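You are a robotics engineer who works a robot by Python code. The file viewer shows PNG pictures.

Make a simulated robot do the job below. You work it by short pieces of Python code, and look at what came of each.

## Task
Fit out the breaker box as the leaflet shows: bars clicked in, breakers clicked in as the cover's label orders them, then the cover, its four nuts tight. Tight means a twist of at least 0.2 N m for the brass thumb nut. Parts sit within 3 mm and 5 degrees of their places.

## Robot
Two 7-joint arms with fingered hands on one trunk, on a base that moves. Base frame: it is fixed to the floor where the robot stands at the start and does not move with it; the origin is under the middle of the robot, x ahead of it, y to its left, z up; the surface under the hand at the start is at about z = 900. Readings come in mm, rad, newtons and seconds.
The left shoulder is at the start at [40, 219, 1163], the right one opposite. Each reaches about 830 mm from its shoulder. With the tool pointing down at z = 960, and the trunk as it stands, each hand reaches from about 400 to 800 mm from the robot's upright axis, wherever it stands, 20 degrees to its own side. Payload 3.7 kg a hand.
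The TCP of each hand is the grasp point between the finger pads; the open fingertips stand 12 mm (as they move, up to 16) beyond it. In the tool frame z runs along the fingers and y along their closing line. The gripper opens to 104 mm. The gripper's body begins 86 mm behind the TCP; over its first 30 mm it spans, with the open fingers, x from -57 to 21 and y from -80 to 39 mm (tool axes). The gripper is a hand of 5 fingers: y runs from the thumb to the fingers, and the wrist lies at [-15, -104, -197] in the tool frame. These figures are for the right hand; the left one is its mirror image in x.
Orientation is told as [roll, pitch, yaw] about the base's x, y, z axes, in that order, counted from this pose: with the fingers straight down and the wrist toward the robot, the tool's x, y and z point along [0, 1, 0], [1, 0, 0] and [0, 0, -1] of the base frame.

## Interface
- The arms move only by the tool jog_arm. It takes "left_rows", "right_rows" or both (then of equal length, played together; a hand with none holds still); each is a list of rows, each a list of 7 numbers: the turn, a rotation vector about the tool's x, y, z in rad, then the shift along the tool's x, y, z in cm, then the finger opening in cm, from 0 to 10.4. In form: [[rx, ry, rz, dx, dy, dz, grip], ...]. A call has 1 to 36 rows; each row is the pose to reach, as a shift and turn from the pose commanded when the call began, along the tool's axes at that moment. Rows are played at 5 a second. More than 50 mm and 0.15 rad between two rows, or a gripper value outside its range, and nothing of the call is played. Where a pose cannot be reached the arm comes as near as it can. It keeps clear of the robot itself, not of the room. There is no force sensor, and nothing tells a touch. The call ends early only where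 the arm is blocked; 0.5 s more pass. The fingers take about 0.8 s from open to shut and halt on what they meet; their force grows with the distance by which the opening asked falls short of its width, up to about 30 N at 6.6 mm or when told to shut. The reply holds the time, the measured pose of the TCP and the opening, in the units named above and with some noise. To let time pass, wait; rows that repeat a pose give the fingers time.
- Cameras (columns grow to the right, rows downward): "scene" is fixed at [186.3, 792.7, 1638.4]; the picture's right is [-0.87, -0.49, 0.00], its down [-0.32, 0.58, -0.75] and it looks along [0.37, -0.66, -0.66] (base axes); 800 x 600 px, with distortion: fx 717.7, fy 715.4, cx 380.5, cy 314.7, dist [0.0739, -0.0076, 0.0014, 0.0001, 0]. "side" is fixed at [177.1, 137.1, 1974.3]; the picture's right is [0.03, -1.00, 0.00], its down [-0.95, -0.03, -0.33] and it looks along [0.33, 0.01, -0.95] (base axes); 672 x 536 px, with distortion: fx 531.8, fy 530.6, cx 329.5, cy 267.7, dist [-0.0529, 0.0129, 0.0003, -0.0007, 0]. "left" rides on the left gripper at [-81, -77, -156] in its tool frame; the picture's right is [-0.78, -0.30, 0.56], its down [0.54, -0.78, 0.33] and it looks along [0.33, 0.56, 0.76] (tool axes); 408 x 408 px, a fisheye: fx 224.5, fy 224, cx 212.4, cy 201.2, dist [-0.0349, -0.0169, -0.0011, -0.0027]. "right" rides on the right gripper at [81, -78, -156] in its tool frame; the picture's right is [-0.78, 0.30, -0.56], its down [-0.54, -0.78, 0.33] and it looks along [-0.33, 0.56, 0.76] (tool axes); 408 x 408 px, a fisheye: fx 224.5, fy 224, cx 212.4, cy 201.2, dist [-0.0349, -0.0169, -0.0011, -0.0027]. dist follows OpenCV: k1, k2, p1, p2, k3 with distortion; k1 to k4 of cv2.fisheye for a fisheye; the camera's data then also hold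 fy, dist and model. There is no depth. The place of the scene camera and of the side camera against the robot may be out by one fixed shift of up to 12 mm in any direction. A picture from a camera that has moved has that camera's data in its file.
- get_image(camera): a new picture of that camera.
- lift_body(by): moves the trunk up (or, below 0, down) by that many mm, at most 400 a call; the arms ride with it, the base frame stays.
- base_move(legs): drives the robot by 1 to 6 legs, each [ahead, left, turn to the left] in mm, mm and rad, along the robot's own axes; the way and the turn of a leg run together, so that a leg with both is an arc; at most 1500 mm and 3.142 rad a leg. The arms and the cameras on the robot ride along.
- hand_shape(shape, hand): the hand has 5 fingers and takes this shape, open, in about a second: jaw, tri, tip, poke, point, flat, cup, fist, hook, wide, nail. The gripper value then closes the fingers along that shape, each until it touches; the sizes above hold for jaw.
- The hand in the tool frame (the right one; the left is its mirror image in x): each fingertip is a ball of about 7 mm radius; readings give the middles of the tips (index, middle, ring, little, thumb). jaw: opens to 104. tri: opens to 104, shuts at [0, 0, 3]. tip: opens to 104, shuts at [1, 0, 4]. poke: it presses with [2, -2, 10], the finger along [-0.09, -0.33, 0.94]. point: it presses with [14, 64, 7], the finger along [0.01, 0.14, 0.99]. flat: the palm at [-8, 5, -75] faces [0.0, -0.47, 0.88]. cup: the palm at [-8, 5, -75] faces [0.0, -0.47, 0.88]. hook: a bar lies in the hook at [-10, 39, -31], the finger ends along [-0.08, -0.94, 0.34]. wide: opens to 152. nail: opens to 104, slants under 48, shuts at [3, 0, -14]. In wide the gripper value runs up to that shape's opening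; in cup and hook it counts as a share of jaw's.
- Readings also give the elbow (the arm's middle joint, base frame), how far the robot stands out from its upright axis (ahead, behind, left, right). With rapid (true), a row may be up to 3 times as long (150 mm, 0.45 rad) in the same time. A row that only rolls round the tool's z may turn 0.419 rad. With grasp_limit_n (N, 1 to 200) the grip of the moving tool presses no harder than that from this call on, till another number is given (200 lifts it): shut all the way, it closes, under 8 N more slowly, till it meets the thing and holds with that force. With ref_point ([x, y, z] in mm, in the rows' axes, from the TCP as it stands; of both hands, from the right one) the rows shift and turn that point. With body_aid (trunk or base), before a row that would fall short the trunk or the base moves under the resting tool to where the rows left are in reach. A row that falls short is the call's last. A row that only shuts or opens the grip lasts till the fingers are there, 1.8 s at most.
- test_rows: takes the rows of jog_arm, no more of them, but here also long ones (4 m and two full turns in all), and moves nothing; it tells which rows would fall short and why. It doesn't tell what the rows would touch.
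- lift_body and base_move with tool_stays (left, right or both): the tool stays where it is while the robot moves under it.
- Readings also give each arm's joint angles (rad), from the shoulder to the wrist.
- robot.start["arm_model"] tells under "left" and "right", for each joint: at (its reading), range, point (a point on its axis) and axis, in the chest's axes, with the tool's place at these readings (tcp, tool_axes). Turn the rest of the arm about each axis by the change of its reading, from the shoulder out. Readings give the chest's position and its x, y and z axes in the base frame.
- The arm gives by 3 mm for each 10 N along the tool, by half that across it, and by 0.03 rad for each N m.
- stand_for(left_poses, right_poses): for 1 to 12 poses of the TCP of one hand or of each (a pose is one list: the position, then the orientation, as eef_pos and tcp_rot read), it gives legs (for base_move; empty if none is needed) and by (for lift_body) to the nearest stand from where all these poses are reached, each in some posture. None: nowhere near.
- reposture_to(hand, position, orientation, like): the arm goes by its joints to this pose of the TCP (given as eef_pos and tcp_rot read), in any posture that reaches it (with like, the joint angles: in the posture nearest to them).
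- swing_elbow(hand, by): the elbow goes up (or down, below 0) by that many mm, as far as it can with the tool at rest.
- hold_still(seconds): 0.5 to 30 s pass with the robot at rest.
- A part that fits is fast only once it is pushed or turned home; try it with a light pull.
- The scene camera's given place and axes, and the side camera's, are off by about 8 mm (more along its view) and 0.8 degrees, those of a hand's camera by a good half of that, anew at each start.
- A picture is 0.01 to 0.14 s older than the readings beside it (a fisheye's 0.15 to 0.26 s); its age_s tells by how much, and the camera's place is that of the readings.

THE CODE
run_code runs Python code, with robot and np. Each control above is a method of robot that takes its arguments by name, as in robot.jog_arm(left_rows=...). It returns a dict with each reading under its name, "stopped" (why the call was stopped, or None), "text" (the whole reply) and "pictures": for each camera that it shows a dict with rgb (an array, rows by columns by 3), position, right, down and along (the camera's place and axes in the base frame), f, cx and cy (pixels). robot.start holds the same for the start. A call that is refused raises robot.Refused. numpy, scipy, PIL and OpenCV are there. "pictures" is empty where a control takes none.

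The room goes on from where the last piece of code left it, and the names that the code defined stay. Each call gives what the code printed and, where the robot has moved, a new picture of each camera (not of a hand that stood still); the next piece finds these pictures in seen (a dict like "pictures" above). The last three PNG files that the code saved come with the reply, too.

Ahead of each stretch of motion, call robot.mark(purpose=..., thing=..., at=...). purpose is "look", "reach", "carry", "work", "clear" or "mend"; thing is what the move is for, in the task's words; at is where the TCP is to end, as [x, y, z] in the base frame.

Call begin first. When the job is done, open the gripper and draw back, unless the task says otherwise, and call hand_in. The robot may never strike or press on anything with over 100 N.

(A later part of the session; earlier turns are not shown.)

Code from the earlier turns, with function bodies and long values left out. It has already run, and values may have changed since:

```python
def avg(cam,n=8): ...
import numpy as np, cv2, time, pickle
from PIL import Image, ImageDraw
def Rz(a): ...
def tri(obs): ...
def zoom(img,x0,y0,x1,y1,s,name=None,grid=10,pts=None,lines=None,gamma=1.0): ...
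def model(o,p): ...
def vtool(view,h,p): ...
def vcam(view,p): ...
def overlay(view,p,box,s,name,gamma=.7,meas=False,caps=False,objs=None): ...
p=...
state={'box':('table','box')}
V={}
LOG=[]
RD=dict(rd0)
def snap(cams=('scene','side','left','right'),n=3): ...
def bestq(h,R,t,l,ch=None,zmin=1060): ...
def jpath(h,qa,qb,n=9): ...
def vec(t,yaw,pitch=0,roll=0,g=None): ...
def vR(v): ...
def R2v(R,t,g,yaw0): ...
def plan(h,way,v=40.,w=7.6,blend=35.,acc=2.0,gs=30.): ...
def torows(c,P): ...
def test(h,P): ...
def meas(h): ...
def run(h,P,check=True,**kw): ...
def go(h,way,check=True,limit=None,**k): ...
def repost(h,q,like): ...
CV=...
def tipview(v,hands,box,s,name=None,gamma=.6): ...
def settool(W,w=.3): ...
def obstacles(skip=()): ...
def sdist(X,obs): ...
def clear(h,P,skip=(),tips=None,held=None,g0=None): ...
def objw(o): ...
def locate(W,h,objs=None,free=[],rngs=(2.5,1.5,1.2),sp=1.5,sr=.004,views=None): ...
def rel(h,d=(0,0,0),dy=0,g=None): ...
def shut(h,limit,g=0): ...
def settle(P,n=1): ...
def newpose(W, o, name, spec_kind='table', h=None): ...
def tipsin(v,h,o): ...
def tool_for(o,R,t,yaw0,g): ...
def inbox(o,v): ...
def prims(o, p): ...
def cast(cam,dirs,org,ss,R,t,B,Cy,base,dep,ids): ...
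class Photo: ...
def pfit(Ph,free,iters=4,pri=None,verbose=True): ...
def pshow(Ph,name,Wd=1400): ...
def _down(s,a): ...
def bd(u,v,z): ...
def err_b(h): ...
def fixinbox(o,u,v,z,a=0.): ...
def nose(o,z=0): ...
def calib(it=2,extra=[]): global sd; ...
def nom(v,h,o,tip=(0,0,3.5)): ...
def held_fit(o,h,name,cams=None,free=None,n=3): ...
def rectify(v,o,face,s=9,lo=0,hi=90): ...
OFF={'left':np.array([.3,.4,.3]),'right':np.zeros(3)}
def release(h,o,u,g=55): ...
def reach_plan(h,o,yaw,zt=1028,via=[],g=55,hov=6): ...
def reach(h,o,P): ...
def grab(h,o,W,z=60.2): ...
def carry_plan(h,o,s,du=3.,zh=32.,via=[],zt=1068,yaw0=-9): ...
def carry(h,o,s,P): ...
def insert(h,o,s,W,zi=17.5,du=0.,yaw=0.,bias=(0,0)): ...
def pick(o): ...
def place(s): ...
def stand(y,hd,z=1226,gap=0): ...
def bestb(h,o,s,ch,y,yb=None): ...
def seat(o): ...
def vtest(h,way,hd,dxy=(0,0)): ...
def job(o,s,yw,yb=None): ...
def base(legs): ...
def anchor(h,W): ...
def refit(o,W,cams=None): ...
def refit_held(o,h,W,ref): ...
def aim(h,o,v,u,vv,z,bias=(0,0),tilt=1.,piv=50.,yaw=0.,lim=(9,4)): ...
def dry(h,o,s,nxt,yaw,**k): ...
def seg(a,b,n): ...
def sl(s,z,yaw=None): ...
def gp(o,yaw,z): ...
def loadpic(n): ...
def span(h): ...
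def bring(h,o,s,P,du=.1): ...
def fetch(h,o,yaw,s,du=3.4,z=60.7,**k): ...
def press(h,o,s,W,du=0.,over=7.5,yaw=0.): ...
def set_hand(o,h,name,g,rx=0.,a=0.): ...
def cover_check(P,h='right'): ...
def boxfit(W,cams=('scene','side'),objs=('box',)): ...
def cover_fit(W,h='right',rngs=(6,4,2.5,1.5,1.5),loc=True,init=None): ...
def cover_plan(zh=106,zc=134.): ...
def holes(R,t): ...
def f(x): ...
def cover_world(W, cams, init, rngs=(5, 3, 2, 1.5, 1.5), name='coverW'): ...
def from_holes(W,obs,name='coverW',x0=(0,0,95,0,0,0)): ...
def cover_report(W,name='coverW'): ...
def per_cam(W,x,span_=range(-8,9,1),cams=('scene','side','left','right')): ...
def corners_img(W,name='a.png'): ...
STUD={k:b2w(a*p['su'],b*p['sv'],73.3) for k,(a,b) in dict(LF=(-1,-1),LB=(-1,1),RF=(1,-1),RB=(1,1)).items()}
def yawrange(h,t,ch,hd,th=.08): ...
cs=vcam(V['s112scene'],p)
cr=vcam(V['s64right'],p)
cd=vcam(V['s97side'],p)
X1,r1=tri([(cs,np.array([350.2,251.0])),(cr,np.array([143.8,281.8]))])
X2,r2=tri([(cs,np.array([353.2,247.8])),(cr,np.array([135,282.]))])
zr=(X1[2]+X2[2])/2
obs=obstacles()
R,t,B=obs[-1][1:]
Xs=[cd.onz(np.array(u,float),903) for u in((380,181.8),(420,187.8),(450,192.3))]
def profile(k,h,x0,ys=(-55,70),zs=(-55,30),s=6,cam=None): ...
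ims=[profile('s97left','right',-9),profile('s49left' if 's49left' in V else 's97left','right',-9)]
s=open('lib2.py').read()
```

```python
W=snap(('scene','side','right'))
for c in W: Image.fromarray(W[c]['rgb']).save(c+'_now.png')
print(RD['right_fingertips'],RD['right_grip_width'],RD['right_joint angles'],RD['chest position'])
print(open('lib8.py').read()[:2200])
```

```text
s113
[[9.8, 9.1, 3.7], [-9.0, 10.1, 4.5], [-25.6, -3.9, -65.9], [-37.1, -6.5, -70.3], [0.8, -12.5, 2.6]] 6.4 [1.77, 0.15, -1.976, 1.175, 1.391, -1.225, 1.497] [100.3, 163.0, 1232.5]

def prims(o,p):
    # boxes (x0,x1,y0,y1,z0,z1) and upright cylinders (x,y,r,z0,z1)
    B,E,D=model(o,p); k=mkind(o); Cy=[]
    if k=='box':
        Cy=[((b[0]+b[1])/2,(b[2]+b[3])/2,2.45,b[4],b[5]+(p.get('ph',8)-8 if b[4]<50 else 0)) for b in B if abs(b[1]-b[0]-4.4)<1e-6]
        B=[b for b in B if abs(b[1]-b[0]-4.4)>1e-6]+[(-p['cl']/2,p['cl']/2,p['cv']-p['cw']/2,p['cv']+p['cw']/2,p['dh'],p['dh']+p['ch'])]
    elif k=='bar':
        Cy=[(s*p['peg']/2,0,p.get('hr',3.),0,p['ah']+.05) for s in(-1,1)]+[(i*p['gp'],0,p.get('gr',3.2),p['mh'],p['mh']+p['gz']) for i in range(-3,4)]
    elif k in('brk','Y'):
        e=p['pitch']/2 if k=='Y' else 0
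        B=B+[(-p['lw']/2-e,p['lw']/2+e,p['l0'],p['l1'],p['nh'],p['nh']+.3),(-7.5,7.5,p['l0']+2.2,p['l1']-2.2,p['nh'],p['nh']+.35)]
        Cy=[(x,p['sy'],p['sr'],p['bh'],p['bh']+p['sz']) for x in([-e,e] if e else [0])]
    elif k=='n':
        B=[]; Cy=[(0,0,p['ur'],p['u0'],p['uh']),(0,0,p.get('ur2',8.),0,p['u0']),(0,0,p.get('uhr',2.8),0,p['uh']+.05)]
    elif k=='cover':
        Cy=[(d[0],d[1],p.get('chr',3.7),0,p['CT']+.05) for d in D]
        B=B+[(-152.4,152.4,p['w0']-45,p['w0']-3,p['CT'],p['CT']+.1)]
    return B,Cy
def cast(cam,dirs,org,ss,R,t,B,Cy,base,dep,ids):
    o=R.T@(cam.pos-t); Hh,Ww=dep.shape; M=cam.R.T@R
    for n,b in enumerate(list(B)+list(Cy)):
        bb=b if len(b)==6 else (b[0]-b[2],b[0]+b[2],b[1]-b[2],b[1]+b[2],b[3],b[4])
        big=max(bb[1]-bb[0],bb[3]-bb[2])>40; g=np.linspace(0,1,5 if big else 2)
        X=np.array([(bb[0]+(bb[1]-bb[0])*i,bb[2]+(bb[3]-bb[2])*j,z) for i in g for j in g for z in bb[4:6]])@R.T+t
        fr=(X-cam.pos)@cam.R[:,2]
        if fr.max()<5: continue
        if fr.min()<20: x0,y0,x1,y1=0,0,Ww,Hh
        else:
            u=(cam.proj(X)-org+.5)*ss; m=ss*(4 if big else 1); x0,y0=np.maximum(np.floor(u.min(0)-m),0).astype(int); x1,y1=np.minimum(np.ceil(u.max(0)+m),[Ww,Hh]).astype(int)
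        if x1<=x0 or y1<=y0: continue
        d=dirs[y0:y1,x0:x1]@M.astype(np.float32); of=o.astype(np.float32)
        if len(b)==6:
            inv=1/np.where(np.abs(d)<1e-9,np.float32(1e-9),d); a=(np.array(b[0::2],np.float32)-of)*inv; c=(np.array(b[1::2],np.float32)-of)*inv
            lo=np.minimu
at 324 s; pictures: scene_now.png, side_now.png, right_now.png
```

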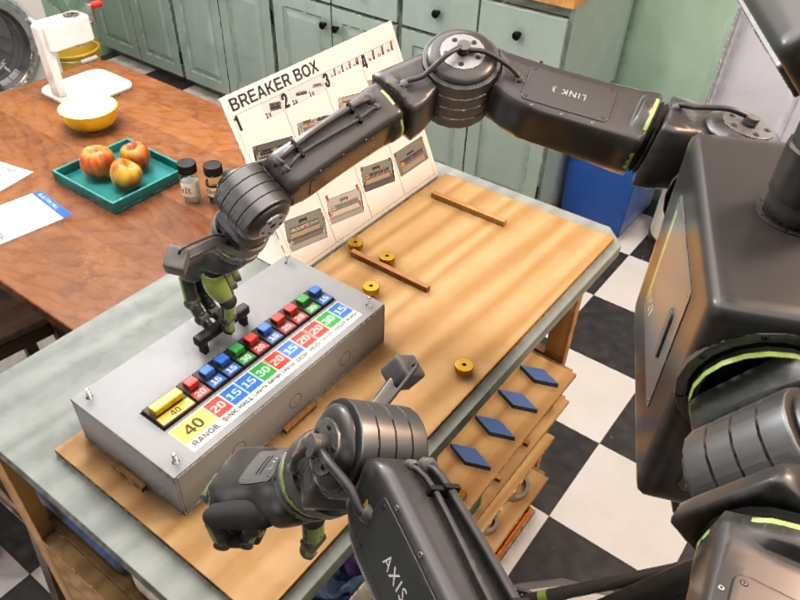

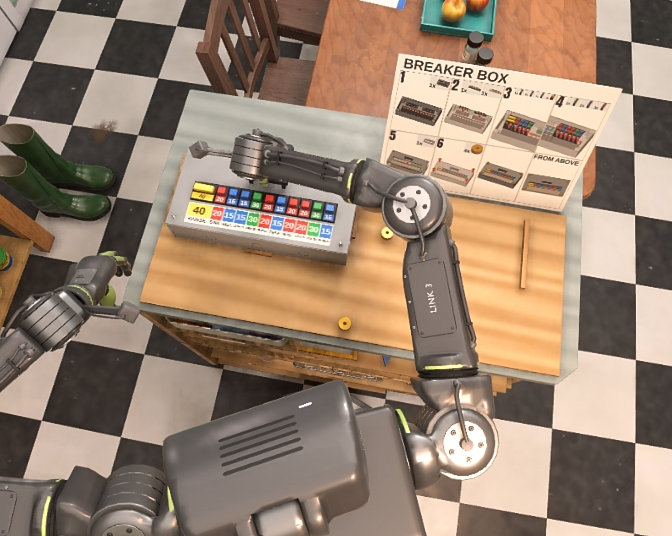

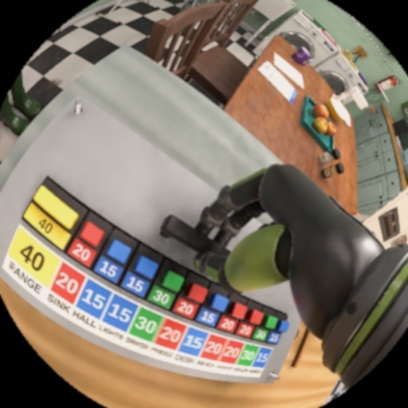

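```python
im=avg('scene',8)['rgb']; 
zoom(im,330,220,420,310,9,'a.png',gamma=.8)
im2=avg('side',8)['rgb']
zoom(im2,380,130,580,215,6,'b.png')
print([k for k in V if k.endswith('right') or k.endswith('left')][:200])
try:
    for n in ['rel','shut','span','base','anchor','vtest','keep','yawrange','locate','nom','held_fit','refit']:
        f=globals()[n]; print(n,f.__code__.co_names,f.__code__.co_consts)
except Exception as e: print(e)
```

```text
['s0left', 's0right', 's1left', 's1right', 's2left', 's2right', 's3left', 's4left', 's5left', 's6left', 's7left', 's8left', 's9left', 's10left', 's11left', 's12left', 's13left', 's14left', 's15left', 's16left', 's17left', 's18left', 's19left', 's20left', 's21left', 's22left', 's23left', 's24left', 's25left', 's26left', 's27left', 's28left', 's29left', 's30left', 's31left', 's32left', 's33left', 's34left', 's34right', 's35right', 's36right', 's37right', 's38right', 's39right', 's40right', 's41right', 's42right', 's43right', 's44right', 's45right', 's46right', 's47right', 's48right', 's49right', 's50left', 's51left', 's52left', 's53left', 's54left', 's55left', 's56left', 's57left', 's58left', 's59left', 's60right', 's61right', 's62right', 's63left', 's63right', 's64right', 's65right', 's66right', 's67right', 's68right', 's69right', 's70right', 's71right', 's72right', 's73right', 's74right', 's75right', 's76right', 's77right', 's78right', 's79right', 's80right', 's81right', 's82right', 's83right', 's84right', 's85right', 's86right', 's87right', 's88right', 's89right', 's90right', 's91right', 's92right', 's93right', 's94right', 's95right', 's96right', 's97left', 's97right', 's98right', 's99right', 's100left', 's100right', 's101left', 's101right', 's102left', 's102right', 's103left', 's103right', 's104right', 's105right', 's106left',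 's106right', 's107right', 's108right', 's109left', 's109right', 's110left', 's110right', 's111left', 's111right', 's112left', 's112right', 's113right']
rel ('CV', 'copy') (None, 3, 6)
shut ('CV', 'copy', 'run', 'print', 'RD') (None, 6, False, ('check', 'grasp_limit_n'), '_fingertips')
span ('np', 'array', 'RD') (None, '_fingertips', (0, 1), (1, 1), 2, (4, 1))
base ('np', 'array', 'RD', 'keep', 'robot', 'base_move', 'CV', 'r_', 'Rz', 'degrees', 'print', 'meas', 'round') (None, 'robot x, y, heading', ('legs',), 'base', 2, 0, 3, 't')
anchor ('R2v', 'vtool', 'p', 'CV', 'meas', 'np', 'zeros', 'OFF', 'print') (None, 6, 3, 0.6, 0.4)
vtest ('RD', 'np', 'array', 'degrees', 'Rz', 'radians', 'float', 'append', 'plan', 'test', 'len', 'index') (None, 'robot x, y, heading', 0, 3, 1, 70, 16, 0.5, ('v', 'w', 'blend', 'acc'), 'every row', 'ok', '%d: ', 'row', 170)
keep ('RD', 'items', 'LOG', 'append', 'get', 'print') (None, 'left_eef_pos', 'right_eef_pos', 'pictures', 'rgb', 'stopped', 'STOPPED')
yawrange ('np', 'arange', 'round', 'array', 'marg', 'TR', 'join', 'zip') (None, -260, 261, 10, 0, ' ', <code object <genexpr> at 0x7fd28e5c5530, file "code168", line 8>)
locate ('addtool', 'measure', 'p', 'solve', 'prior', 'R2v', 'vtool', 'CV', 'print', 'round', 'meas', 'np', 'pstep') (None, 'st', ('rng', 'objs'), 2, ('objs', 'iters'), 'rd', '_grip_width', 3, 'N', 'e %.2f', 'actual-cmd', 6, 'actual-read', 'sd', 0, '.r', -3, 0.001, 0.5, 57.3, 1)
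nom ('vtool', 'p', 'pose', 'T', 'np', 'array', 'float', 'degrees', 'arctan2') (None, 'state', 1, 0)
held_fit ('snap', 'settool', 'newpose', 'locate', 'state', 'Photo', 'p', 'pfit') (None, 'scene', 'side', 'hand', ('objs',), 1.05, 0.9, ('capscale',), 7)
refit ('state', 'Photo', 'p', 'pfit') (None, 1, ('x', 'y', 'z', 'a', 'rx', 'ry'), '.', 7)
at 324 s; pictures: a.png, b.png
```

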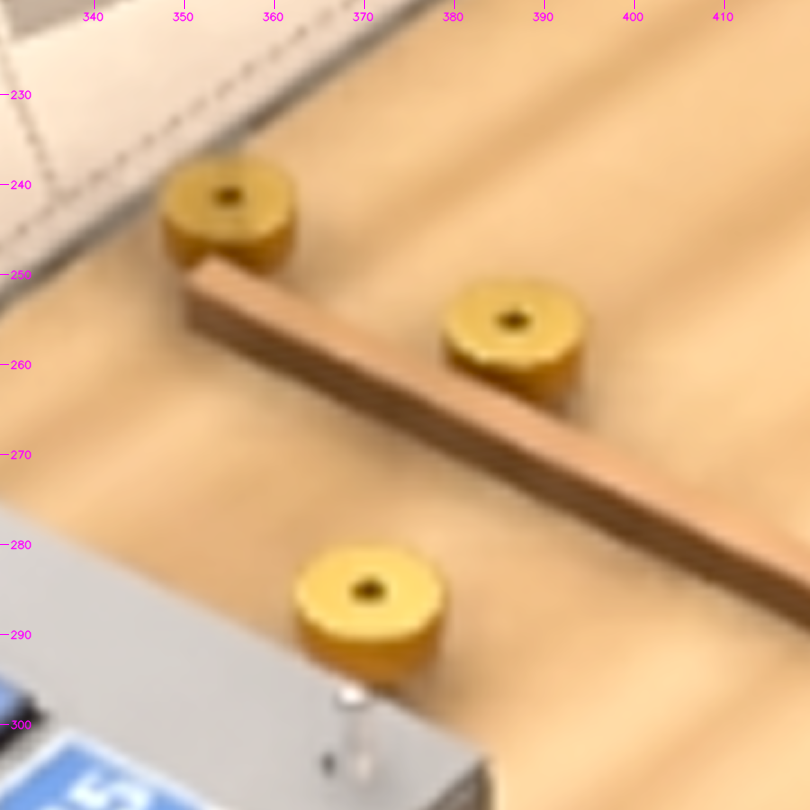

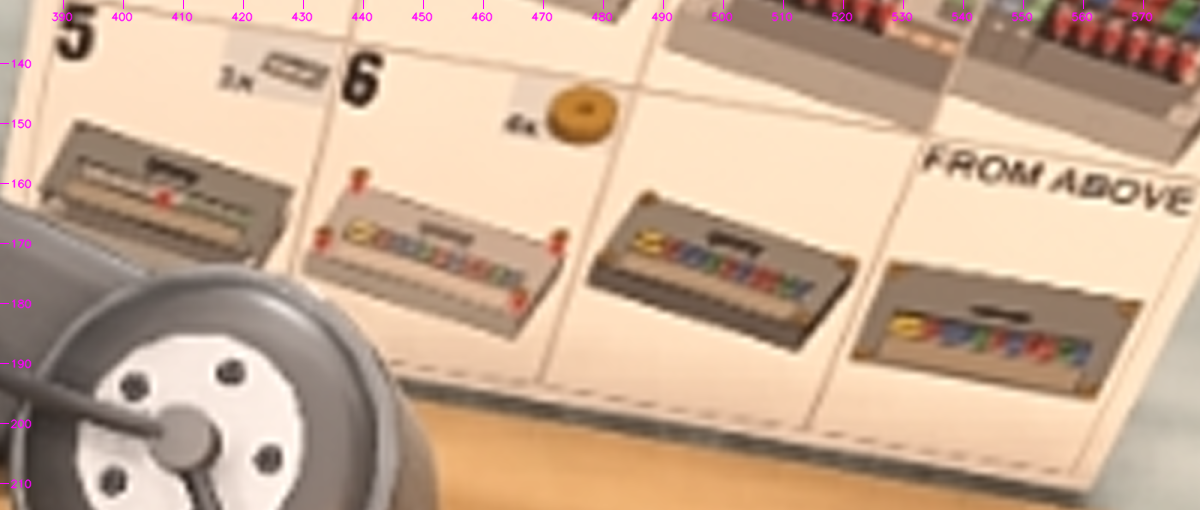

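```python
for h in ('right','left'):
    d={}
    for tag,r in LOG:
        if isinstance(r,dict) and h+'_fingertips' in r:
            t=np.array(r[h+'_fingertips']); 
            if t[2,2]<-40: d.setdefault(int(round(r[h+'_grip_width']/3))*3,[]).append(t[[0,1,4]])
    for k in sorted(d): print(h,k,len(d[k]),np.mean(d[k],0).round(1).tolist())
_obst0=obstacles
def obstacles(skip=()):
    out=_obst0(skip)
    a=np.array([539,-33.,p['z0']]); b=np.array([696.5,-58.6,p['z0']]); L=np.linalg.norm(b-a)
    out.append(('rail',Rz(np.arctan2(b[1]-a[1],b[0]-a[0])),a,[(0,L,-4.75,4.75,0,11.5)]))
    return out
print([ (k,round(p[k],2)) for k in ['hv','hw','hz','ht','hl','su','sv','sh','H','CT','ur','u0','uh','z0','box.x','box.y','box.a','box.z']])
```

```text
Traceback (most recent call last):
  File "code180", line 3, in <module>
    for tag,r in LOG:
        ^^^^^
ValueError: too many values to unpack (expected 2)
at 324 s; pictures: none, as the robot has not moved
```

```python
print(len(LOG[-1]),[type(x) for x in LOG[-1]])
for h in ('right','left'):
    d={}
    for e in LOG:
        r=e[1]
        if isinstance(r,dict) and h+'_fingertips' in r:
            t=np.array(r[h+'_fingertips']); 
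            if t[2,2]<-40: d.setdefault(int(round(r[h+'_grip_width']/3))*3,[]).append(t[[0,1,4]])
    for k in sorted(d): print(h,k,len(d[k]),np.mean(d[k],0).round(1).tolist())
_obst0=obstacles
def obstacles(skip=()):
    out=_obst0(skip)
    a=np.array([539,-33.,p['z0']]); b=np.array([696.5,-58.6,p['z0']]); L=np.linalg.norm(b-a)
    out.append(('rail',Rz(np.arctan2(b[1]-a[1],b[0]-a[0])),a,[(0,L,-4.75,4.75,0,11.5)]))
    return out
print([ (k,round(p[k],2)) for k in ['hv','hw','hz','ht','hl','su','sv','sh','H','CT','ur','u0','uh','z0','box.x','box.y','box.a','box.z']])
```

```text
3 [<class 'str'>, <class 'dict'>, <class 'dict'>]
right 0 2 [[8.0, 3.6, 2.8], [-10.4, -5.3, -2.6], [0.6, 8.1, -0.8]]
right 6 5 [[8.7, 9.7, 3.5], [-9.1, 11.2, 3.9], [-1.5, -11.8, 2.6]]
right 9 6 [[6.1, 10.3, 3.8], [-9.5, 10.8, 3.4], [-0.9, -12.2, 2.9]]
right 18 1 [[0.1, 11.3, 2.8], [-14.5, 13.8, 2.1], [-4.8, -17.0, 2.1]]
right 27 4 [[8.0, 20.2, 4.0], [-8.3, 22.1, 4.0], [-3.3, -22.4, 2.5]]
right 30 32 [[8.7, 24.0, 4.1], [-9.1, 23.9, 4.0], [0.0, -26.4, 2.9]]
right 33 10 [[8.5, 24.2, 4.4], [-9.6, 24.1, 3.8], [0.1, -26.3, 2.9]]
right 36 1 [[9.1, 24.7, 4.4], [-8.9, 24.8, 4.1], [-0.3, -26.3, 3.3]]
right 39 1 [[8.9, 26.9, 4.6], [-8.1, 27.6, 3.6], [0.2, -27.7, 4.3]]
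right 42 3 [[8.1, 28.2, 3.9], [-8.6, 27.6, 4.3], [-0.3, -31.1, 2.9]]
right 45 2 [[8.0, 27.8, 3.4], [-8.8, 31.8, 4.7], [-6.2, -30.8, 2.1]]
right 48 1 [[9.1, 32.2, 4.1], [-9.7, 25.7, 3.5], [0.4, -31.8, 3.1]]
right 54 31 [[8.9, 34.7, 3.9], [-8.8, 35.1, 4.1], [-0.0, -35.8, 3.1]]
right 57 8 [[8.6, 35.2, 4.4], [-8.9, 35.4, 4.4], [-0.1, -36.1, 2.9]]
right 102 1 [[8.2, 58.0, 2.6], [-9.3, 59.1, 4.2], [0.1, -59.5, 2.3]]
left 30 16 [[-9.0, 24.1, 4.2], [8.7, 24.2, 3.8], [-0.4, -26.1, 2.9]]
left 33 4 [[-8.1, 24.5, 4.3], [9.4, 24.5, 4.2], [0.1, -25.0, 3.3]]
left 36 3 [[-8.5, 25.4, 4.2], [8.9, 25.8, 4.0], [-0.1, -26.5, 3.5]]
left 42 1 [[-8.9, 28.2, 3.2], [7.6, 27.9, 3.8], [0.3, -31.8, 3.3]]
left 48 1 [[-9.4, 33.1, 4.1], [9.6, 31.6, 4.0], [-0.8, -29.2, 2.5]]
left 54 75 [[-8.3, 33.5, 4.3], [8.2, 33.8, 4.2], [0.1, -36.1, 3.5]]
left 57 31 [[-9.2, 35.5, 4.2], [8.7, 35.2, 4.6], [0.6, -35.8, 2.8]]
left 75 4 [[-0.3, 43.2, 4.0], [8.8, -2.1, -59.0], [2.3, -45.7, 3.2]]
left 78 3 [[-0.0, 44.3, 4.0], [8.6, -2.9, -52.0], [0.5, -45.1, 2.9]]
left 81 6 [[-0.1, 43.5, 5.1], [8.8, -2.3, -59.1], [-0.1, -45.6, 4.1]]
left 84 2 [[-0.2, 45.0, 4.8], [9.4, -4.2, -52.6], [1.2, -45.5, 3.6]]
left 87 1 [[0.2, 53.6, 3.6], [9.3, -4.2, -49.0], [0.1, -51.2, 2.8]]
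left 90 2 [[1.0, 50.8, 3.8], [9.0, -4.1, -52.2], [0.4, -52.0, 2.8]]
left 93 6 [[-0.2, 53.4, 4.0], [8.8, -4.4, -48.0], [-0.4, -53.0, 3.5]]
left 99 1 [[0.2, 57.4, 2.8], [8.5, -4.1, -47.3], [0.9, -58.9, 1.7]]
left 102 2 [[-4.9, 57.8, 2.7], [9.1, 26.0, -18.7], [0.4, -58.8, 2.0]]
left 105 2 [[-0.2, 57.1, 2.6], [8.4, -4.4, -47.3], [0.3, -60.4, 1.2]]
[('hv', np.float64(30.4)), ('hw', np.float64(12.91)), ('hz', np.float64(31.31)), ('ht', np.float64(10.37)), ('hl', np.float64(89.63)), ('su', np.float64(173.87)), ('sv', np.float64(79.13)), ('sh', 19.0), ('H', np.float64(69.0)), ('CT', 2.0), ('ur', np.float64(12.9)), ('u0', 5.0), ('uh', np.float64(15.09)), ('z0', np.float64(907.65)), ('box.x', np.float64(669.61)), ('box.y', np.float64(274.93)), ('box.a', np.float64(-1.73)), ('box.z', 0.0)]
at 324 s; pictures: none, as the robot has not moved
```

```python
def tritips(h,g):
    s=1 if h=='right' else -1
    return np.array([[9*s,g/2+7.5,4.2],[-9*s,g/2+7.5,4.2],[-25.6*s,-3.9,-65.9],[-37.1*s,-6.5,-70.3],[0,-g/2-8.5,3.]])
def nutpos(o): return np.array([p[o+'.x'],p[o+'.y'],p['z0']+p.get(o+'.z',0)])
ch=(np.array(RD['chest axes']).T,np.array(RD['chest position'])); hd=np.degrees(RD['robot x, y, heading'][2]); print(RD['robot x, y, heading'])
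state['cover']=('box','coverF')
for o in('n3','n4'):
    print(o, yawrange('right',nutpos(o)+[0,0,15],ch,hd))
    for yaw in list(range(-100,231,10)):
        q=vec(nutpos(o)+[0,0,15],yaw,0,0,36); 
        print(yaw,end=' '); 
        q2=q.copy(); q2[6]=19
        clear('right',[q,q2],skip=(o,'board'),tips=tritips('right',36),g0=36)
state['cover']=('hand','coverH111','right')
```

```text
@0, idx2-rail 7.6@1, mid2-rail 8.9@1
100 clear(2 rows): idx3-rail -7.9@0, mid3-rail -7.9@1, thumb3-board 3.8@0, idx2-rail 7.3@1, mid2-rail 9.1@1
110 clear(2 rows): idx3-rail -7.9@0, mid3-rail -7.9@1, thumb3-board 3.8@0, idx2-rail 7.3@1, mid2-rail 8.8@1
120 clear(2 rows): mid3-rail -7.9@1, idx3-rail -6.0@0, thumb3-board 3.8@0, idx2-rail 7.3@1, mid2-rail 8.2@1
130 clear(2 rows): mid3-rail -7.9@0, idx3-rail -2.4@0, idx3-board 3.6@1, thumb3-board 3.8@0, idx2-rail 7.5@1, mid2-rail 7.7@1
140 clear(2 rows): mid3-rail -7.9@0, idx3-rail 1.7@0, idx3-board 3.6@1, thumb3-board 3.8@0, mid2-rail 7.5@1, idx2-rail 8.9@0
150 clear(2 rows): mid3-rail -7.9@0, idx3-board 3.6@0, thumb3-board 3.8@0, idx3-rail 6.5@0, mid2-rail 7.5@1, idx2-rail 11.3@0
160 clear(2 rows): mid3-rail -5.6@0, idx3-board 3.6@0, thumb3-board 3.8@0, mid2-rail 7.5@1, idx3-rail 13.5@0, thumb3-rail 14.4@1
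170 clear(2 rows): mid3-rail -1.3@0, idx3-board 3.6@0, thumb3-board 3.8@0, mid2-rail 8.3@1, thumb3-rail 8.4@1
180 clear(2 rows): mid3-rail 1.9@1, thumb3-rail 2.8@0, idx3-board 3.6@0, thumb3-board 3.8@1, mid2-rail 10.7@1
190 clear(2 rows): thumb3-rail -1.7@0, idx3-board 3.6@0, mid3-board 3.6@0, mid3-rail 6.3@1, mid2-rail 14.3@1, thumb2-rail 14.8@0
200 clear(2 rows): thumb3-rail -5.8@0, idx3-board 3.6@0, mid3-board 3.6@0, thumb2-rail 14.2@0
210 clear(2 rows): thumb3-rail -7.7@0, idx3-board 3.6@0, mid3-board 3.6@0, thumb2-rail 14.2@0
220 clear(2 rows): thumb3-rail -7.7@0, idx3-board 3.6@0, mid3-board 3.6@0, thumb2-rail 14.2@0
230 clear(2 rows): thumb3-rail -7.7@0, idx3-board 3.6@0, mid3-board 3.6@0, thumb2-rail 14.2@1
n4 -100:0.4 -90:0.4 -80:0.4 -70:0.5 -60:0.5 -50:0.6 -40:0.6 -30:0.7 -20:0.8 -10:0.8 0:0.8 10:0.8 20:0.8 30:0.9 40:1.0 50:1.1 60:1.1 70:0.9 80:0.8 90:0.6 100:0.4 110:0.3 120:0.1 220:0.2 230:0.2 240:0.3 250:0.3
-100 clear(2 rows): thumb3-rail -1.5@1, idx3-board 3.6@0, mid3-board 3.6@0, cam-leaflet 5.1@0
-90 clear(2 rows): thumb3-rail -4.6@1, idx3-board 3.6@0, mid3-board 3.6@0, thumb2-rail 14.5@1
-80 clear(2 rows): thumb3-rail -7.5@1, idx3-board 3.6@0, mid3-board 3.6@0, idx3-leaflet 14.1@0, thumb2-rail 14.3@1, idx2-leaflet 14.6@0
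-70 clear(2 rows): thumb3-rail -7.7@1, idx3-board 3.6@0, mid3-board 3.6@0, idx3-leaflet 9.4@0, idx2-leaflet 9.9@0, thumb2-rail 14.2@1
-60 clear(2 rows): thumb3-rail -7.7@0, idx3-board 3.6@0, mid3-board 3.6@0, idx2-leaflet 5.8@0, idx3-leaflet 6.0@0, thumb2-rail 14.2@1, idx1-leaflet 14.4@0
-50 clear(2 rows): thumb3-rail -7.7@0, idx2-leaflet 2.5@0, idx3-leaflet 2.8@0, idx3-board 3.6@0, mid3-board 3.6@0, idx1-leaflet 10.5@0, mid2-leaflet 12.8@0, mid3-leaflet 13.1@0, thumb2-rail 14.2@0
-40 clear(2 rows): thumb3-rail -7.7@0, idx2-leaflet 0.2@0, idx3-leaflet 0.5@0, mid3-board 3.6@0, idx3-board 3.6@1, idx1-leaflet 7.7@0, mid2-leaflet 8.1@0, mid3-leaflet 8.4@0, thumb2-rail 14.2@0
-30 clear(2 rows): thumb3-rail -5.5@0, idx2-leaflet -1.1@0, idx3-leaflet -0.8@0, mid3-board 3.6@0, idx3-board 3.6@1, mid2-leaflet 4.1@0, mid3-leaflet 4.4@0, idx1-leaflet 5.9@0, mid1-leaflet 10.6@0, thumb2-rail 14.2@0
-20 clear(2 rows): idx2-leaflet -1.5@0, idx3-leaflet -1.2@0, thumb3-rail -1.0@0, mid2-leaflet 0.9@0, mid3-leaflet 1.2@0, mid3-board 3.6@0, idx3-board 3.6@1, idx1-leaflet 5.3@0, mid1-leaflet 7.1@0, thumb2-rail 14.9@0
-10 clear(2 rows): mid2-leaflet -1.2@0, mid3-leaflet -0.9@0, idx2-leaflet -0.8@0, idx3-leaflet -0.5@0, thumb3-rail 3.5@0, mid3-board 3.6@0, idx3-board 3.6@1, mid1-leaflet 4.7@0, idx1-leaflet 5.8@0, ring1-leaflet 14.9@0
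0 clear(2 rows): mid2-leaflet -2.4@0, mid3-leaflet -2.1@0, idx2-leaflet 1.0@0, idx3-leaflet 1.3@0, mid1-leaflet 3.5@0, idx3-board 3.6@0, mid3-board 3.6@1, thumb3-board 3.8@0, idx1-leaflet 7.5@0, thumb3-rail 8.0@1
10 clear(2 rows): mid2-leaflet -2.4@0, mid3-leaflet -2.1@0, mid1-leaflet 3.6@0, idx3-board 3.6@0, mid3-board 3.6@1, idx2-leaflet 3.7@0, thumb3-board 3.8@0, idx3-leaflet 4.0@0, ring1-leaflet 7.9@0, ring2-leaflet 9.4@0
20 clear(2 rows): mid2-leaflet -1.4@0, mid3-leaflet -1.1@0, idx3-board 3.6@0, mid3-board 3.6@1, thumb3-board 3.8@0, mid1-leaflet 4.9@0, ring1-leaflet 6.0@0, idx2-leaflet 7.2@0, ring2-leaflet 7.5@0, idx3-leaflet 7.5@0
30 clear(2 rows): mid2-leaflet 0.6@0, mid3-leaflet 0.9@0, idx3-board 3.6@0, mid3-board 3.6@1, thumb3-board 3.8@0, ring1-leaflet 5.3@0, ring2-leaflet 6.8@0, lit1-leaflet 6.8@0, mid1-leaflet 7.4@0, lit2-leaflet 8.3@0
40 clear(2 rows): idx3-rail 3.5@1, idx3-board 3.6@0, mid3-board 3.6@0, mid2-leaflet 3.6@0, thumb3-board 3.8@0, mid3-leaflet 3.9@0, lit1-leaflet 4.3@0, lit2-leaflet 5.8@0, ring1-leaflet 5.8@0, ring2-leaflet 7.3@0
50 clear(2 rows): idx3-rail 0.2@1, lit1-leaflet 3.0@0, idx3-board 3.6@0, mid3-board 3.6@0, thumb3-board 3.8@0, lit2-leaflet 4.5@0, mid2-leaflet 7.5@0, ring1-leaflet 7.6@0, mid3-leaflet 7.7@0, ring2-leaflet 9.1@0
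60 clear(2 rows): idx3-rail -3.2@1, lit1-leaflet 3.0@0, mid3-board 3.6@0, thumb3-board 3.8@0, lit2-leaflet 4.5@0, ring1-leaflet 10.4@0, mid3-leaflet 11.6@0, idx2-rail 11.7@1, ring2-leaflet 11.9@0, mid2-leaflet 12.2@0
70 clear(2 rows): idx3-rail -6.4@1, mid3-board 3.6@0, thumb3-board 3.8@0, lit1-leaflet 4.3@0, lit2-leaflet 5.8@0, idx2-rail 10.1@1, lit3-leaflet 12.7@0, ring1-leaflet 14.3@0, palm-leaflet 14.5@0
80 clear(2 rows): idx3-rail -7.9@1, mid3-board 3.6@0, thumb3-board 3.8@0, lit1-leaflet 6.9@0, lit2-leaflet 8.4@0, idx2-rail 9.3@1, mid3-rail 10.0@1, lit3-leaflet 12.6@0
90 clear(2 rows): idx3-rail -7.9@1, mid3-board 3.6@0, thumb3-board 3.8@0, mid3-rail 5.1@1, idx2-rail 8.5@1, lit1-leaflet 10.7@0, lit2-leaflet 12.2@0, mid2-rail 13.2@1, lit3-leaflet 13.7@0
100 clear(2 rows): idx3-rail -7.9@1, mid3-rail 1.3@0, thumb3-board 3.8@0, idx2-rail 7.7@1, mid2-rail 11.2@1
110 clear(2 rows): idx3-rail -7.9@0, mid3-rail -1.8@1, thumb3-board 3.8@0, idx2-rail 7.3@1, mid2-rail 10.2@1, wrist-leaflet 12.5@0
120 clear(2 rows): idx3-rail -7.9@0, mid3-rail -4.5@1, thumb3-board 3.8@0, wrist-leaflet 5.7@0, idx2-rail 7.3@1, mid2-rail 9.4@1, palm-leaflet 14.5@0, thumb3-leaflet 14.8@0
130 clear(2 rows): mid3-rail -7.8@1, idx3-rail -4.9@0, wrist-leaflet -3.8@0, thumb3-board 3.8@0, idx2-rail 7.3@1, mid2-rail 8.4@1, thumb3-leaflet 11.5@0, palm-leaflet 12.8@0, thumb2-leaflet 13.4@0
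140 clear(2 rows): wrist-leaflet -11.6@0, mid3-rail -7.9@0, idx3-rail -1.0@0, idx3-board 3.6@1, thumb3-board 3.8@0, thumb3-leaflet 7.3@0, mid2-rail 7.6@1, idx2-rail 7.9@1, thumb2-leaflet 10.4@0, palm-leaflet 12.6@0
150 clear(2 rows): wrist-leaflet -16.9@0, mid3-rail -7.9@0, idx3-rail 3.5@0, idx3-board 3.6@0, thumb3-board 3.8@0, thumb3-leaflet 5.3@0, mid2-rail 7.5@1, thumb2-leaflet 8.2@0, idx2-rail 9.9@0, palm-leaflet 14.0@0
160 clear(2 rows): wrist-leaflet -19.3@0, mid3-rail -7.9@0, thumb3-leaflet 2.7@0, idx3-board 3.6@0, thumb3-board 3.8@1, thumb2-leaflet 6.7@0, mid2-rail 7.5@1, idx3-rail 9.2@0, cam-leaflet 12.1@0, thumb1-leaflet 12.6@0
170 clear(2 rows): wrist-leaflet -18.8@0, mid3-rail -4.4@0, thumb3-leaflet 2.3@0, idx3-board 3.6@0, thumb3-board 3.8@1, thumb2-leaflet 6.0@0, cam-leaflet 7.3@0, mid2-rail 7.6@1, thumb1-leaflet 11.9@0, idx2-n3 13.3@0
180 clear(2 rows): wrist-leaflet -15.5@0, cam-leaflet -5.3@0, mid3-rail -1.3@1, thumb3-leaflet 2.5@0, idx3-board 3.6@0, thumb3-board 3.8@1, thumb2-leaflet 6.3@0, mid2-rail 9.2@1, thumb1-leaflet 12.0@0
190 clear(2 rows): cam-leaflet -15.5@0, wrist-leaflet -9.4@0, mid3-rail 2.0@1, thumb3-leaflet 3.5@0, idx3-board 3.6@0, mid3-board 3.6@0, thumb3-board 3.8@1, thumb2-leaflet 7.3@0, mid2-n3 12.0@0, mid2-rail 12.2@1
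200 clear(2 rows): cam-leaflet -22.6@0, wrist-leaflet -0.7@0, idx3-board 3.6@0, mid3-board 3.6@0, thumb3-board 3.8@0, thumb3-leaflet 6.5@0, mid3-rail 7.0@1, thumb2-leaflet 9.2@0, mid2-n3 13.1@0, mid3-n3 13.4@0
210 clear(2 rows): cam-leaflet -24.6@0, idx3-board 3.6@0, mid3-board 3.6@0, thumb3-board 3.8@0, thumb3-leaflet 8.8@0, wrist-leaflet 10.3@0, thumb2-leaflet 11.8@0
220 clear(2 rows): cam-leaflet -24.3@0, idx3-board 3.6@0, mid3-board 3.6@0, thumb3-board 3.8@0, thumb3-leaflet 13.3@0
230 clear(2 rows): cam-leaflet -23.6@0, idx3-board 3.6@0, mid3-board 3.6@0, thumb3-board 3.8@0, thumb3-rail 9.3@1
at 324 s; pictures: none, as the robot has not moved
```

```python
print('n3', yawrange('right',nutpos('n3')+[0,0,15],ch,hd))
for k in STUD: print(k,'R',yawrange('right',STUD[k]+[0,0,15],ch,hd))
h='right'; c=CV[h].copy()
sv=state['cover']; state['cover']=('box','coverF')
r0=rel(h,(0,0,3),g=26)
CV[h]=r0.copy()
t=nutpos('n3')+[0,0,15]-OFF[h]
way=[vec([c[0]-3,c[1],1046],c[3]+4,4,0,26),vec([655,120,1050],80,0,0,36),vec([t[0],t[1],985],178,0,0,36),vec(t+[0,0,16],183,0,0,36)]
P=settle(plan(h,way,blend=[18,60,25],w=8.3),1)
CV[h]=c
clear(h,[r0]+list(P),tips=tritips(h,26),g0=26); print(len(P),test(h,np.vstack([r0,P])))
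state['cover']=sv
print(P.round(0))
```

```text
n3 -100:0.2 -90:0.3 -80:0.4 -70:0.4 -60:0.4 -50:0.5 -40:0.5 -30:0.5 -20:0.5 -10:0.5 0:0.5 10:0.5 20:0.6 30:0.6 40:0.7 50:0.7 60:0.8 70:0.9 80:0.9 90:0.8 100:0.7 110:0.7 120:0.6 130:0.5 140:0.5 150:0.4 160:0.4 170:0.3 180:0.3 190:0.3 200:0.2 210:0.2 220:0.1 230:0.1 250:0.1
LF R 10:0.1 20:0.2 30:0.2 40:0.3 50:0.3 60:0.3 70:0.3 80:0.3 90:0.1
LB R 
RF R -90:0.1 -80:0.1 -70:0.2 -60:0.3 -50:0.4 -40:0.4 -30:0.4 -20:0.4 -10:0.3 0:0.3 10:0.3 20:0.3 30:0.3 40:0.3 50:0.4 60:0.4 70:0.5 80:0.6 90:0.6 100:0.7 110:0.8 120:0.8 130:0.7 140:0.6 150:0.5 160:0.5 170:0.4 180:0.4 190:0.4 200:0.3 210:0.3 220:0.2 230:0.2 240:0.1
RB R -100:0.2 -90:0.3 -80:0.3 -70:0.4 -60:0.4 -50:0.5 -40:0.5 -30:0.6 -20:0.7 -10:0.7 0:0.8 10:0.9 20:0.9 30:0.9 40:1.0 50:1.0 60:1.1 70:1.0 80:0.9 90:0.7 100:0.5 110:0.3 120:0.1
clear(28 rows): thumb3-cover 5.0@0, idx3-cover 7.3@1, mid3-cover 7.7@1, thumb3-n3 10.2@26, idx3-n3 11.8@26, mid3-n3 12.0@26
27 every row is in reach
[[ 701.  270. 1020.   -7.    7.    0.   26.]
 [ 698.  265. 1042.   -2.    4.    0.   26.]
 [ 694.  251. 1047.    6.    3.    0.   27.]
 [ 689.  236. 1047.   14.    3.    0.   28.]
 [ 685.  222. 1047.   22.    3.    0.   29.]
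 [ 681.  207. 1048.   31.    2.    0.   30.]
 [ 677.  193. 1048.   39.    2.    0.   31.]
 [ 672.  178. 1048.   47.    2.    0.   32.]
 [ 668.  163. 1048.   55.    1.    0.   33.]
 [ 664.  149. 1048.   64.    1.    0.   34.]
 [ 661.  134. 1047.   72.    1.    0.   35.]
 [ 657.  119. 1044.   80.    0.    0.   35.]
 [ 654.  103. 1042.   88.    0.    0.   36.]
 [ 652.   88. 1038.   97.    0.    0.   36.]
 [ 649.   72. 1033.  105.    0.    0.   36.]
 [ 647.   56. 1028.  113.    0.    0.   36.]
 [ 645.   40. 1023.  121.    0.    0.   36.]
 [ 644.   24. 1017.  130.    0.    0.   36.]
 [ 642.    9. 1012.  138.    0.    0.   36.]
 [ 640.   -7. 1006.  146.    0.    0.   36.]
 [ 638.  -23. 1001.  154.    0.    0.   36.]
 [ 636.  -39.  995.  163.    0.    0.   36.]
 [ 634.  -55.  988.  171.    0.    0.   36.]
 [ 633.  -68.  970.  179.    0.    0.   36.]
 [ 632.  -69.  946.  182.    0.    0.   36.]
 [ 632.  -69.  938.  183.    0.    0.   36.]
 [ 632.  -69.  938.  183.    0.    0.   36.]]
at 324 s; pictures: scene, side
```

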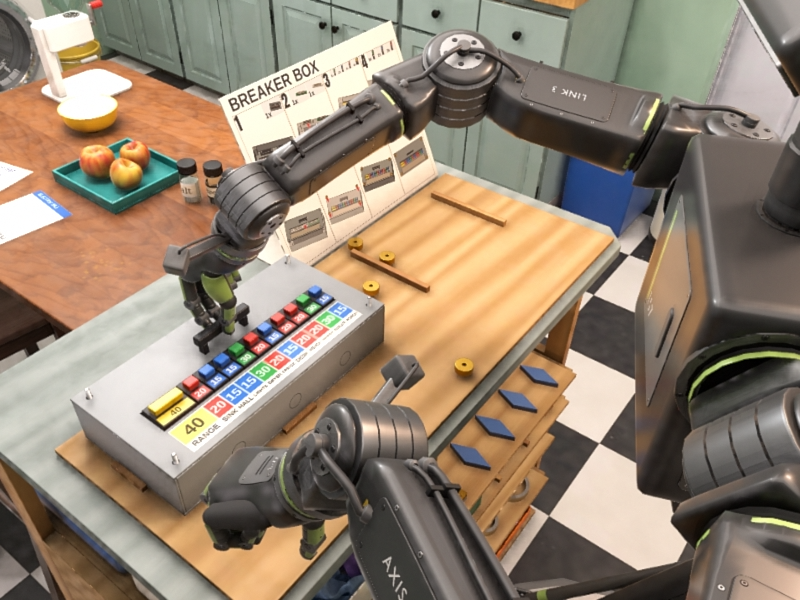

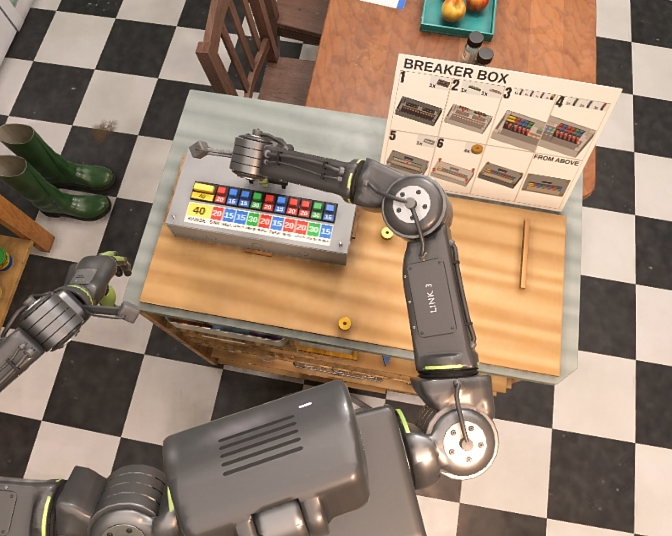

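```python
h='right'
robot.mark(purpose='clear',thing='cover',at=[699.,268.,1045.])
run(h,[r0],check=False); print(RD[h+'_fingertips'])
state['cover']=('box','coverF')
assert RD[h+'_grip_width']>22
robot.mark(purpose='reach',thing='brass thumb nut',at=[float(x) for x in (nutpos('n3')+[0,0,15]).round()])
run(h,P); print(RD[h+'_fingertips'],RD[h+'_joint angles'],RD[h+'_elbow'])
W=snap(('scene','side',h)); settool(W)
overlay(W[h],p,(100,130,320,330),5,'a.png')
```

```text
t 325.1 right 1 rows; cmd [ 702.3  269.6 1007.7   -8.7    8.8    0.5   26. ] err [-1.23  0.63 -0.45  0.04  0.14 -0.11] grip 14.2 trunk 1232.5
["right joints allow a turn about the tool's z of: [0.698, -1.745]"]
[[10.9, 13.7, 3.7], [-10.8, 13.6, 4.7], [-25.1, -4.4, -65.0], [-37.1, -6.5, -70.3], [0.5, -17.4, 3.1]]
Traceback (most recent call last):
  File "code184", line 5, in <module>
    assert RD[h+'_grip_width']>22
           ^^^^^^^^^^^^^^^^^^^^^^
AssertionError
at 325 s; pictures: scene, right, side
```

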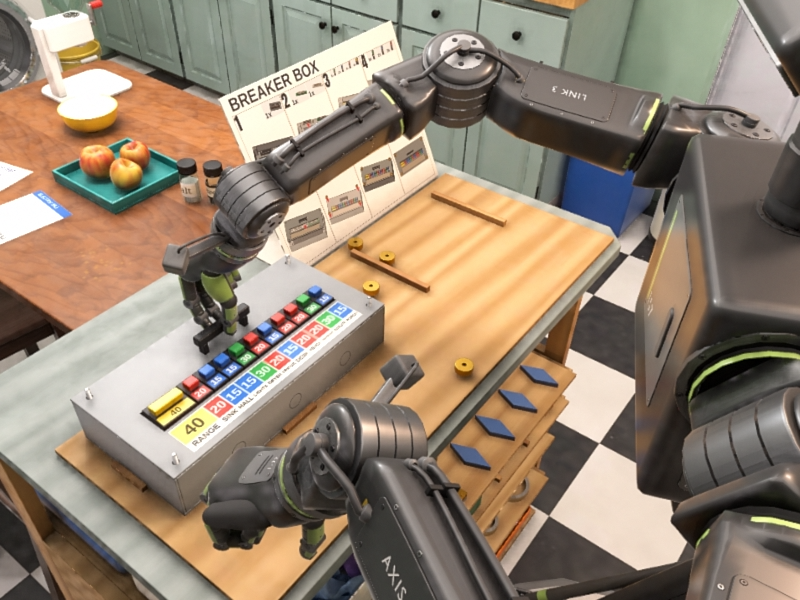

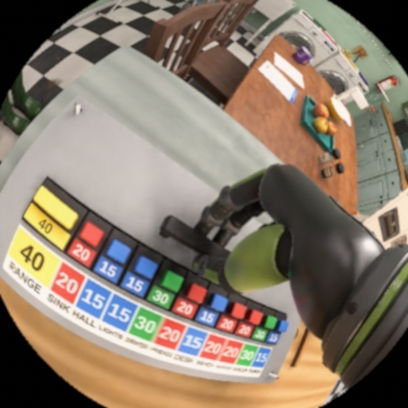

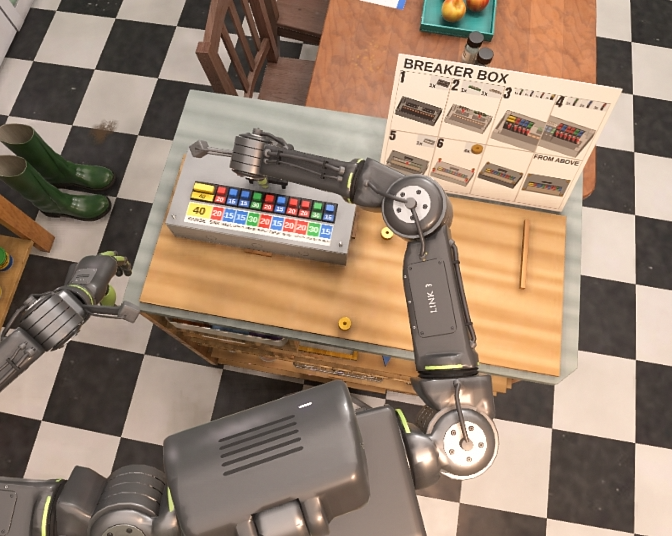

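```python
r=robot.get_image(camera='right'); print(r['text'][:900])
W=snap(('scene','right'))
a=zoom(W['right']['rgb'],140,160,300,320,5,None,gamma=.6); b=zoom(W['scene']['rgb'],170,270,270,370,8,None,gamma=.6)
Image.fromarray(np.hstack([a,b])).save('a.png')
```

```text
taken
s114
at 325 s; pictures: a.png
```

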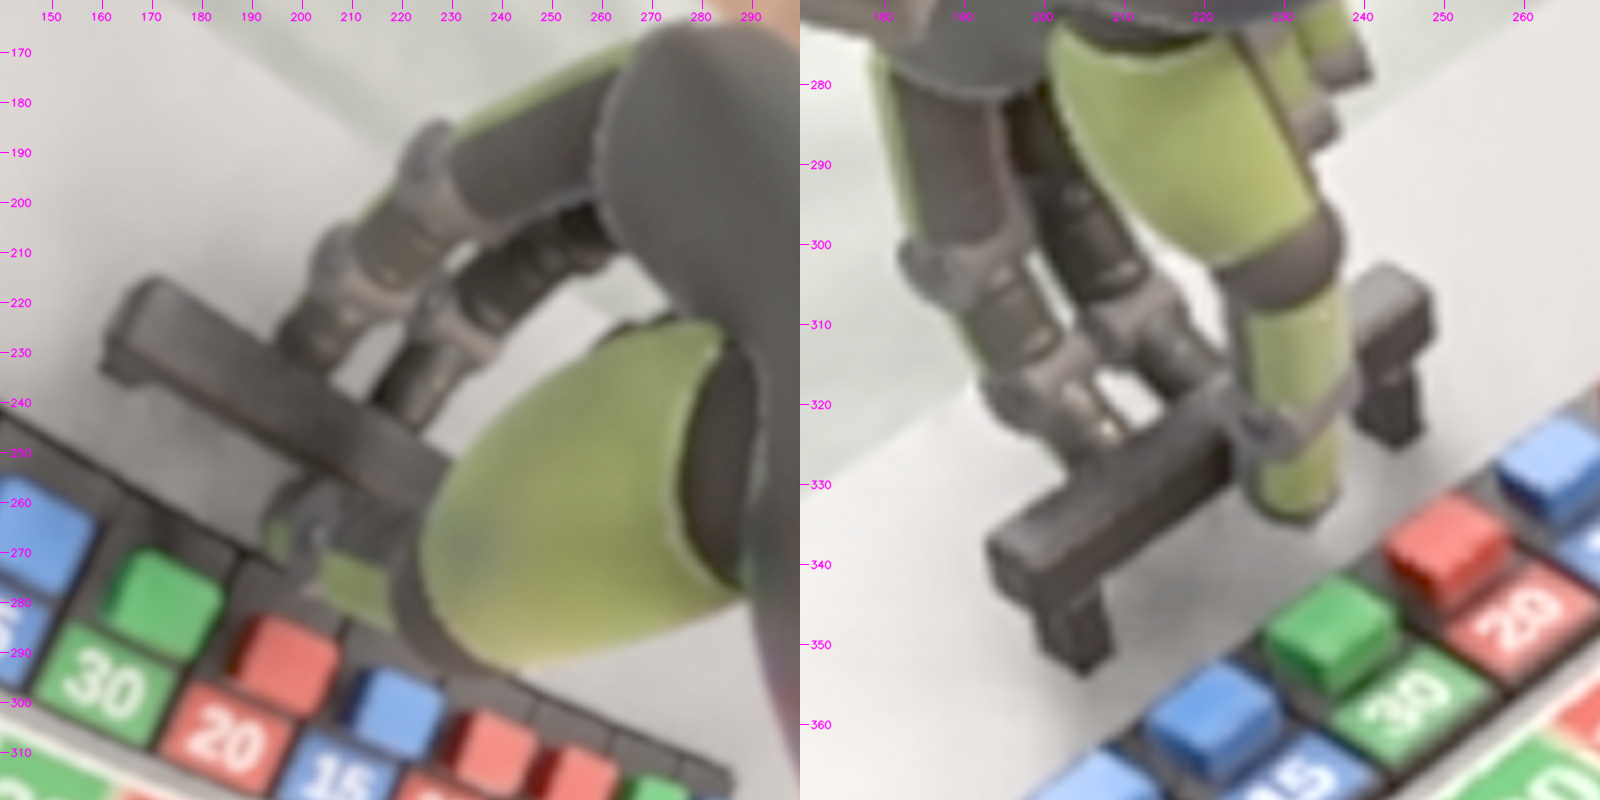

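```python
run(h,[rel(h,(0,0,0),g=27)],check=False); print(RD[h+'_fingertips'])
```

```text
t 325.9 right 1 rows; cmd [ 702.3  269.6 1007.7   -8.7    8.8    0.5   27. ] err [-1.73  0.93 -0.45  0.1   0.14 -0.11] grip 26.4 trunk 1232.5
["right joints allow a turn about the tool's z of: [0.698, -1.745]"]
[[7.6, 21.0, 4.4], [-8.2, 21.3, 3.8], [-25.3, -5.6, -57.1], [-37.1, -7.2, -63.2], [0.9, -22.4, 3.1]]
at 326 s; pictures: scene, right, side
```

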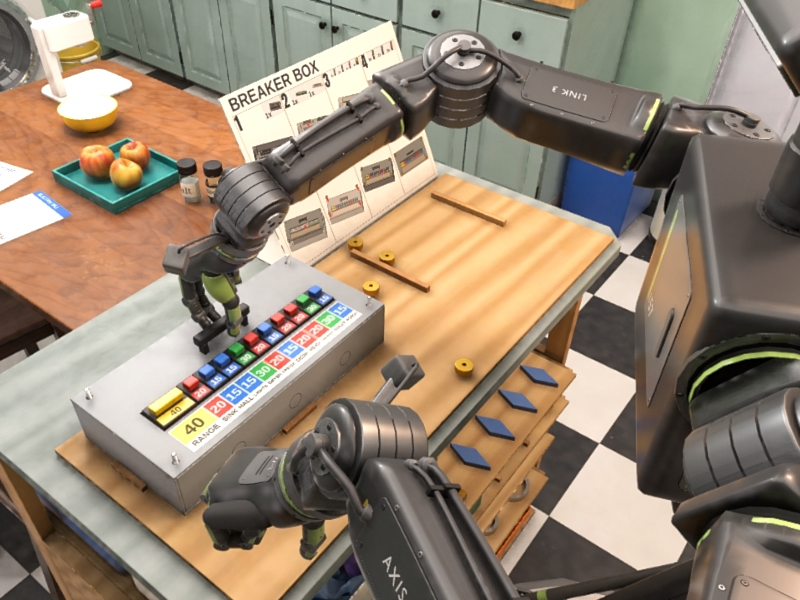

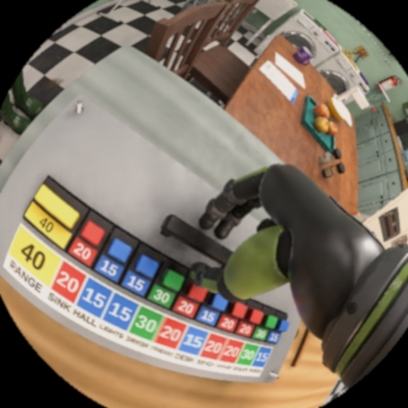

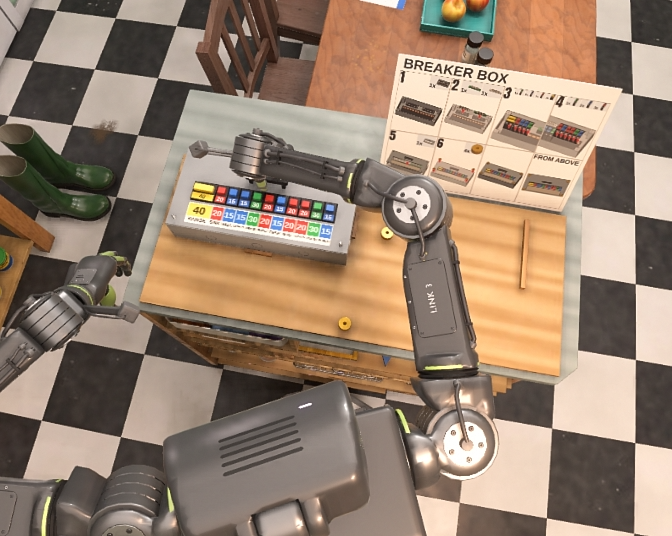

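```python
P[:,6]=np.where(np.arange(len(P))<2,27,36)
robot.mark(purpose='reach',thing='brass thumb nut',at=[float(x) for x in (nutpos('n3')+[0,0,15]).round()])
run(h,P); print(RD[h+'_fingertips'],RD[h+'_joint angles'],RD[h+'_elbow'])
W=snap(('scene','side',h)); settool(W)
overlay(W[h],p,(100,130,320,330),5,'a.png')
```

```text
t 332.2 right 27 rows; cmd [632.5 -68.6 938.3 183.    0.    0.   36. ] err [ 1.82 -1.36 -0.55 -0.22  0.06  0.29] grip 33.6 trunk 1231.0
["right joints allow a turn about the tool's z of: [5.236, -0.524]"]
[[7.8, 25.7, 3.4], [-8.7, 25.5, 3.0], [-25.2, -6.4, -56.4], [-35.5, -8.0, -62.3], [0.1, -25.7, 2.9]] [1.47, 0.735, -1.73, 1.009, 1.918, -1.915, -2.653] [477.4, -174.3, 1201.7]
s115
at 332 s; pictures: scene, right, side, a.png
```

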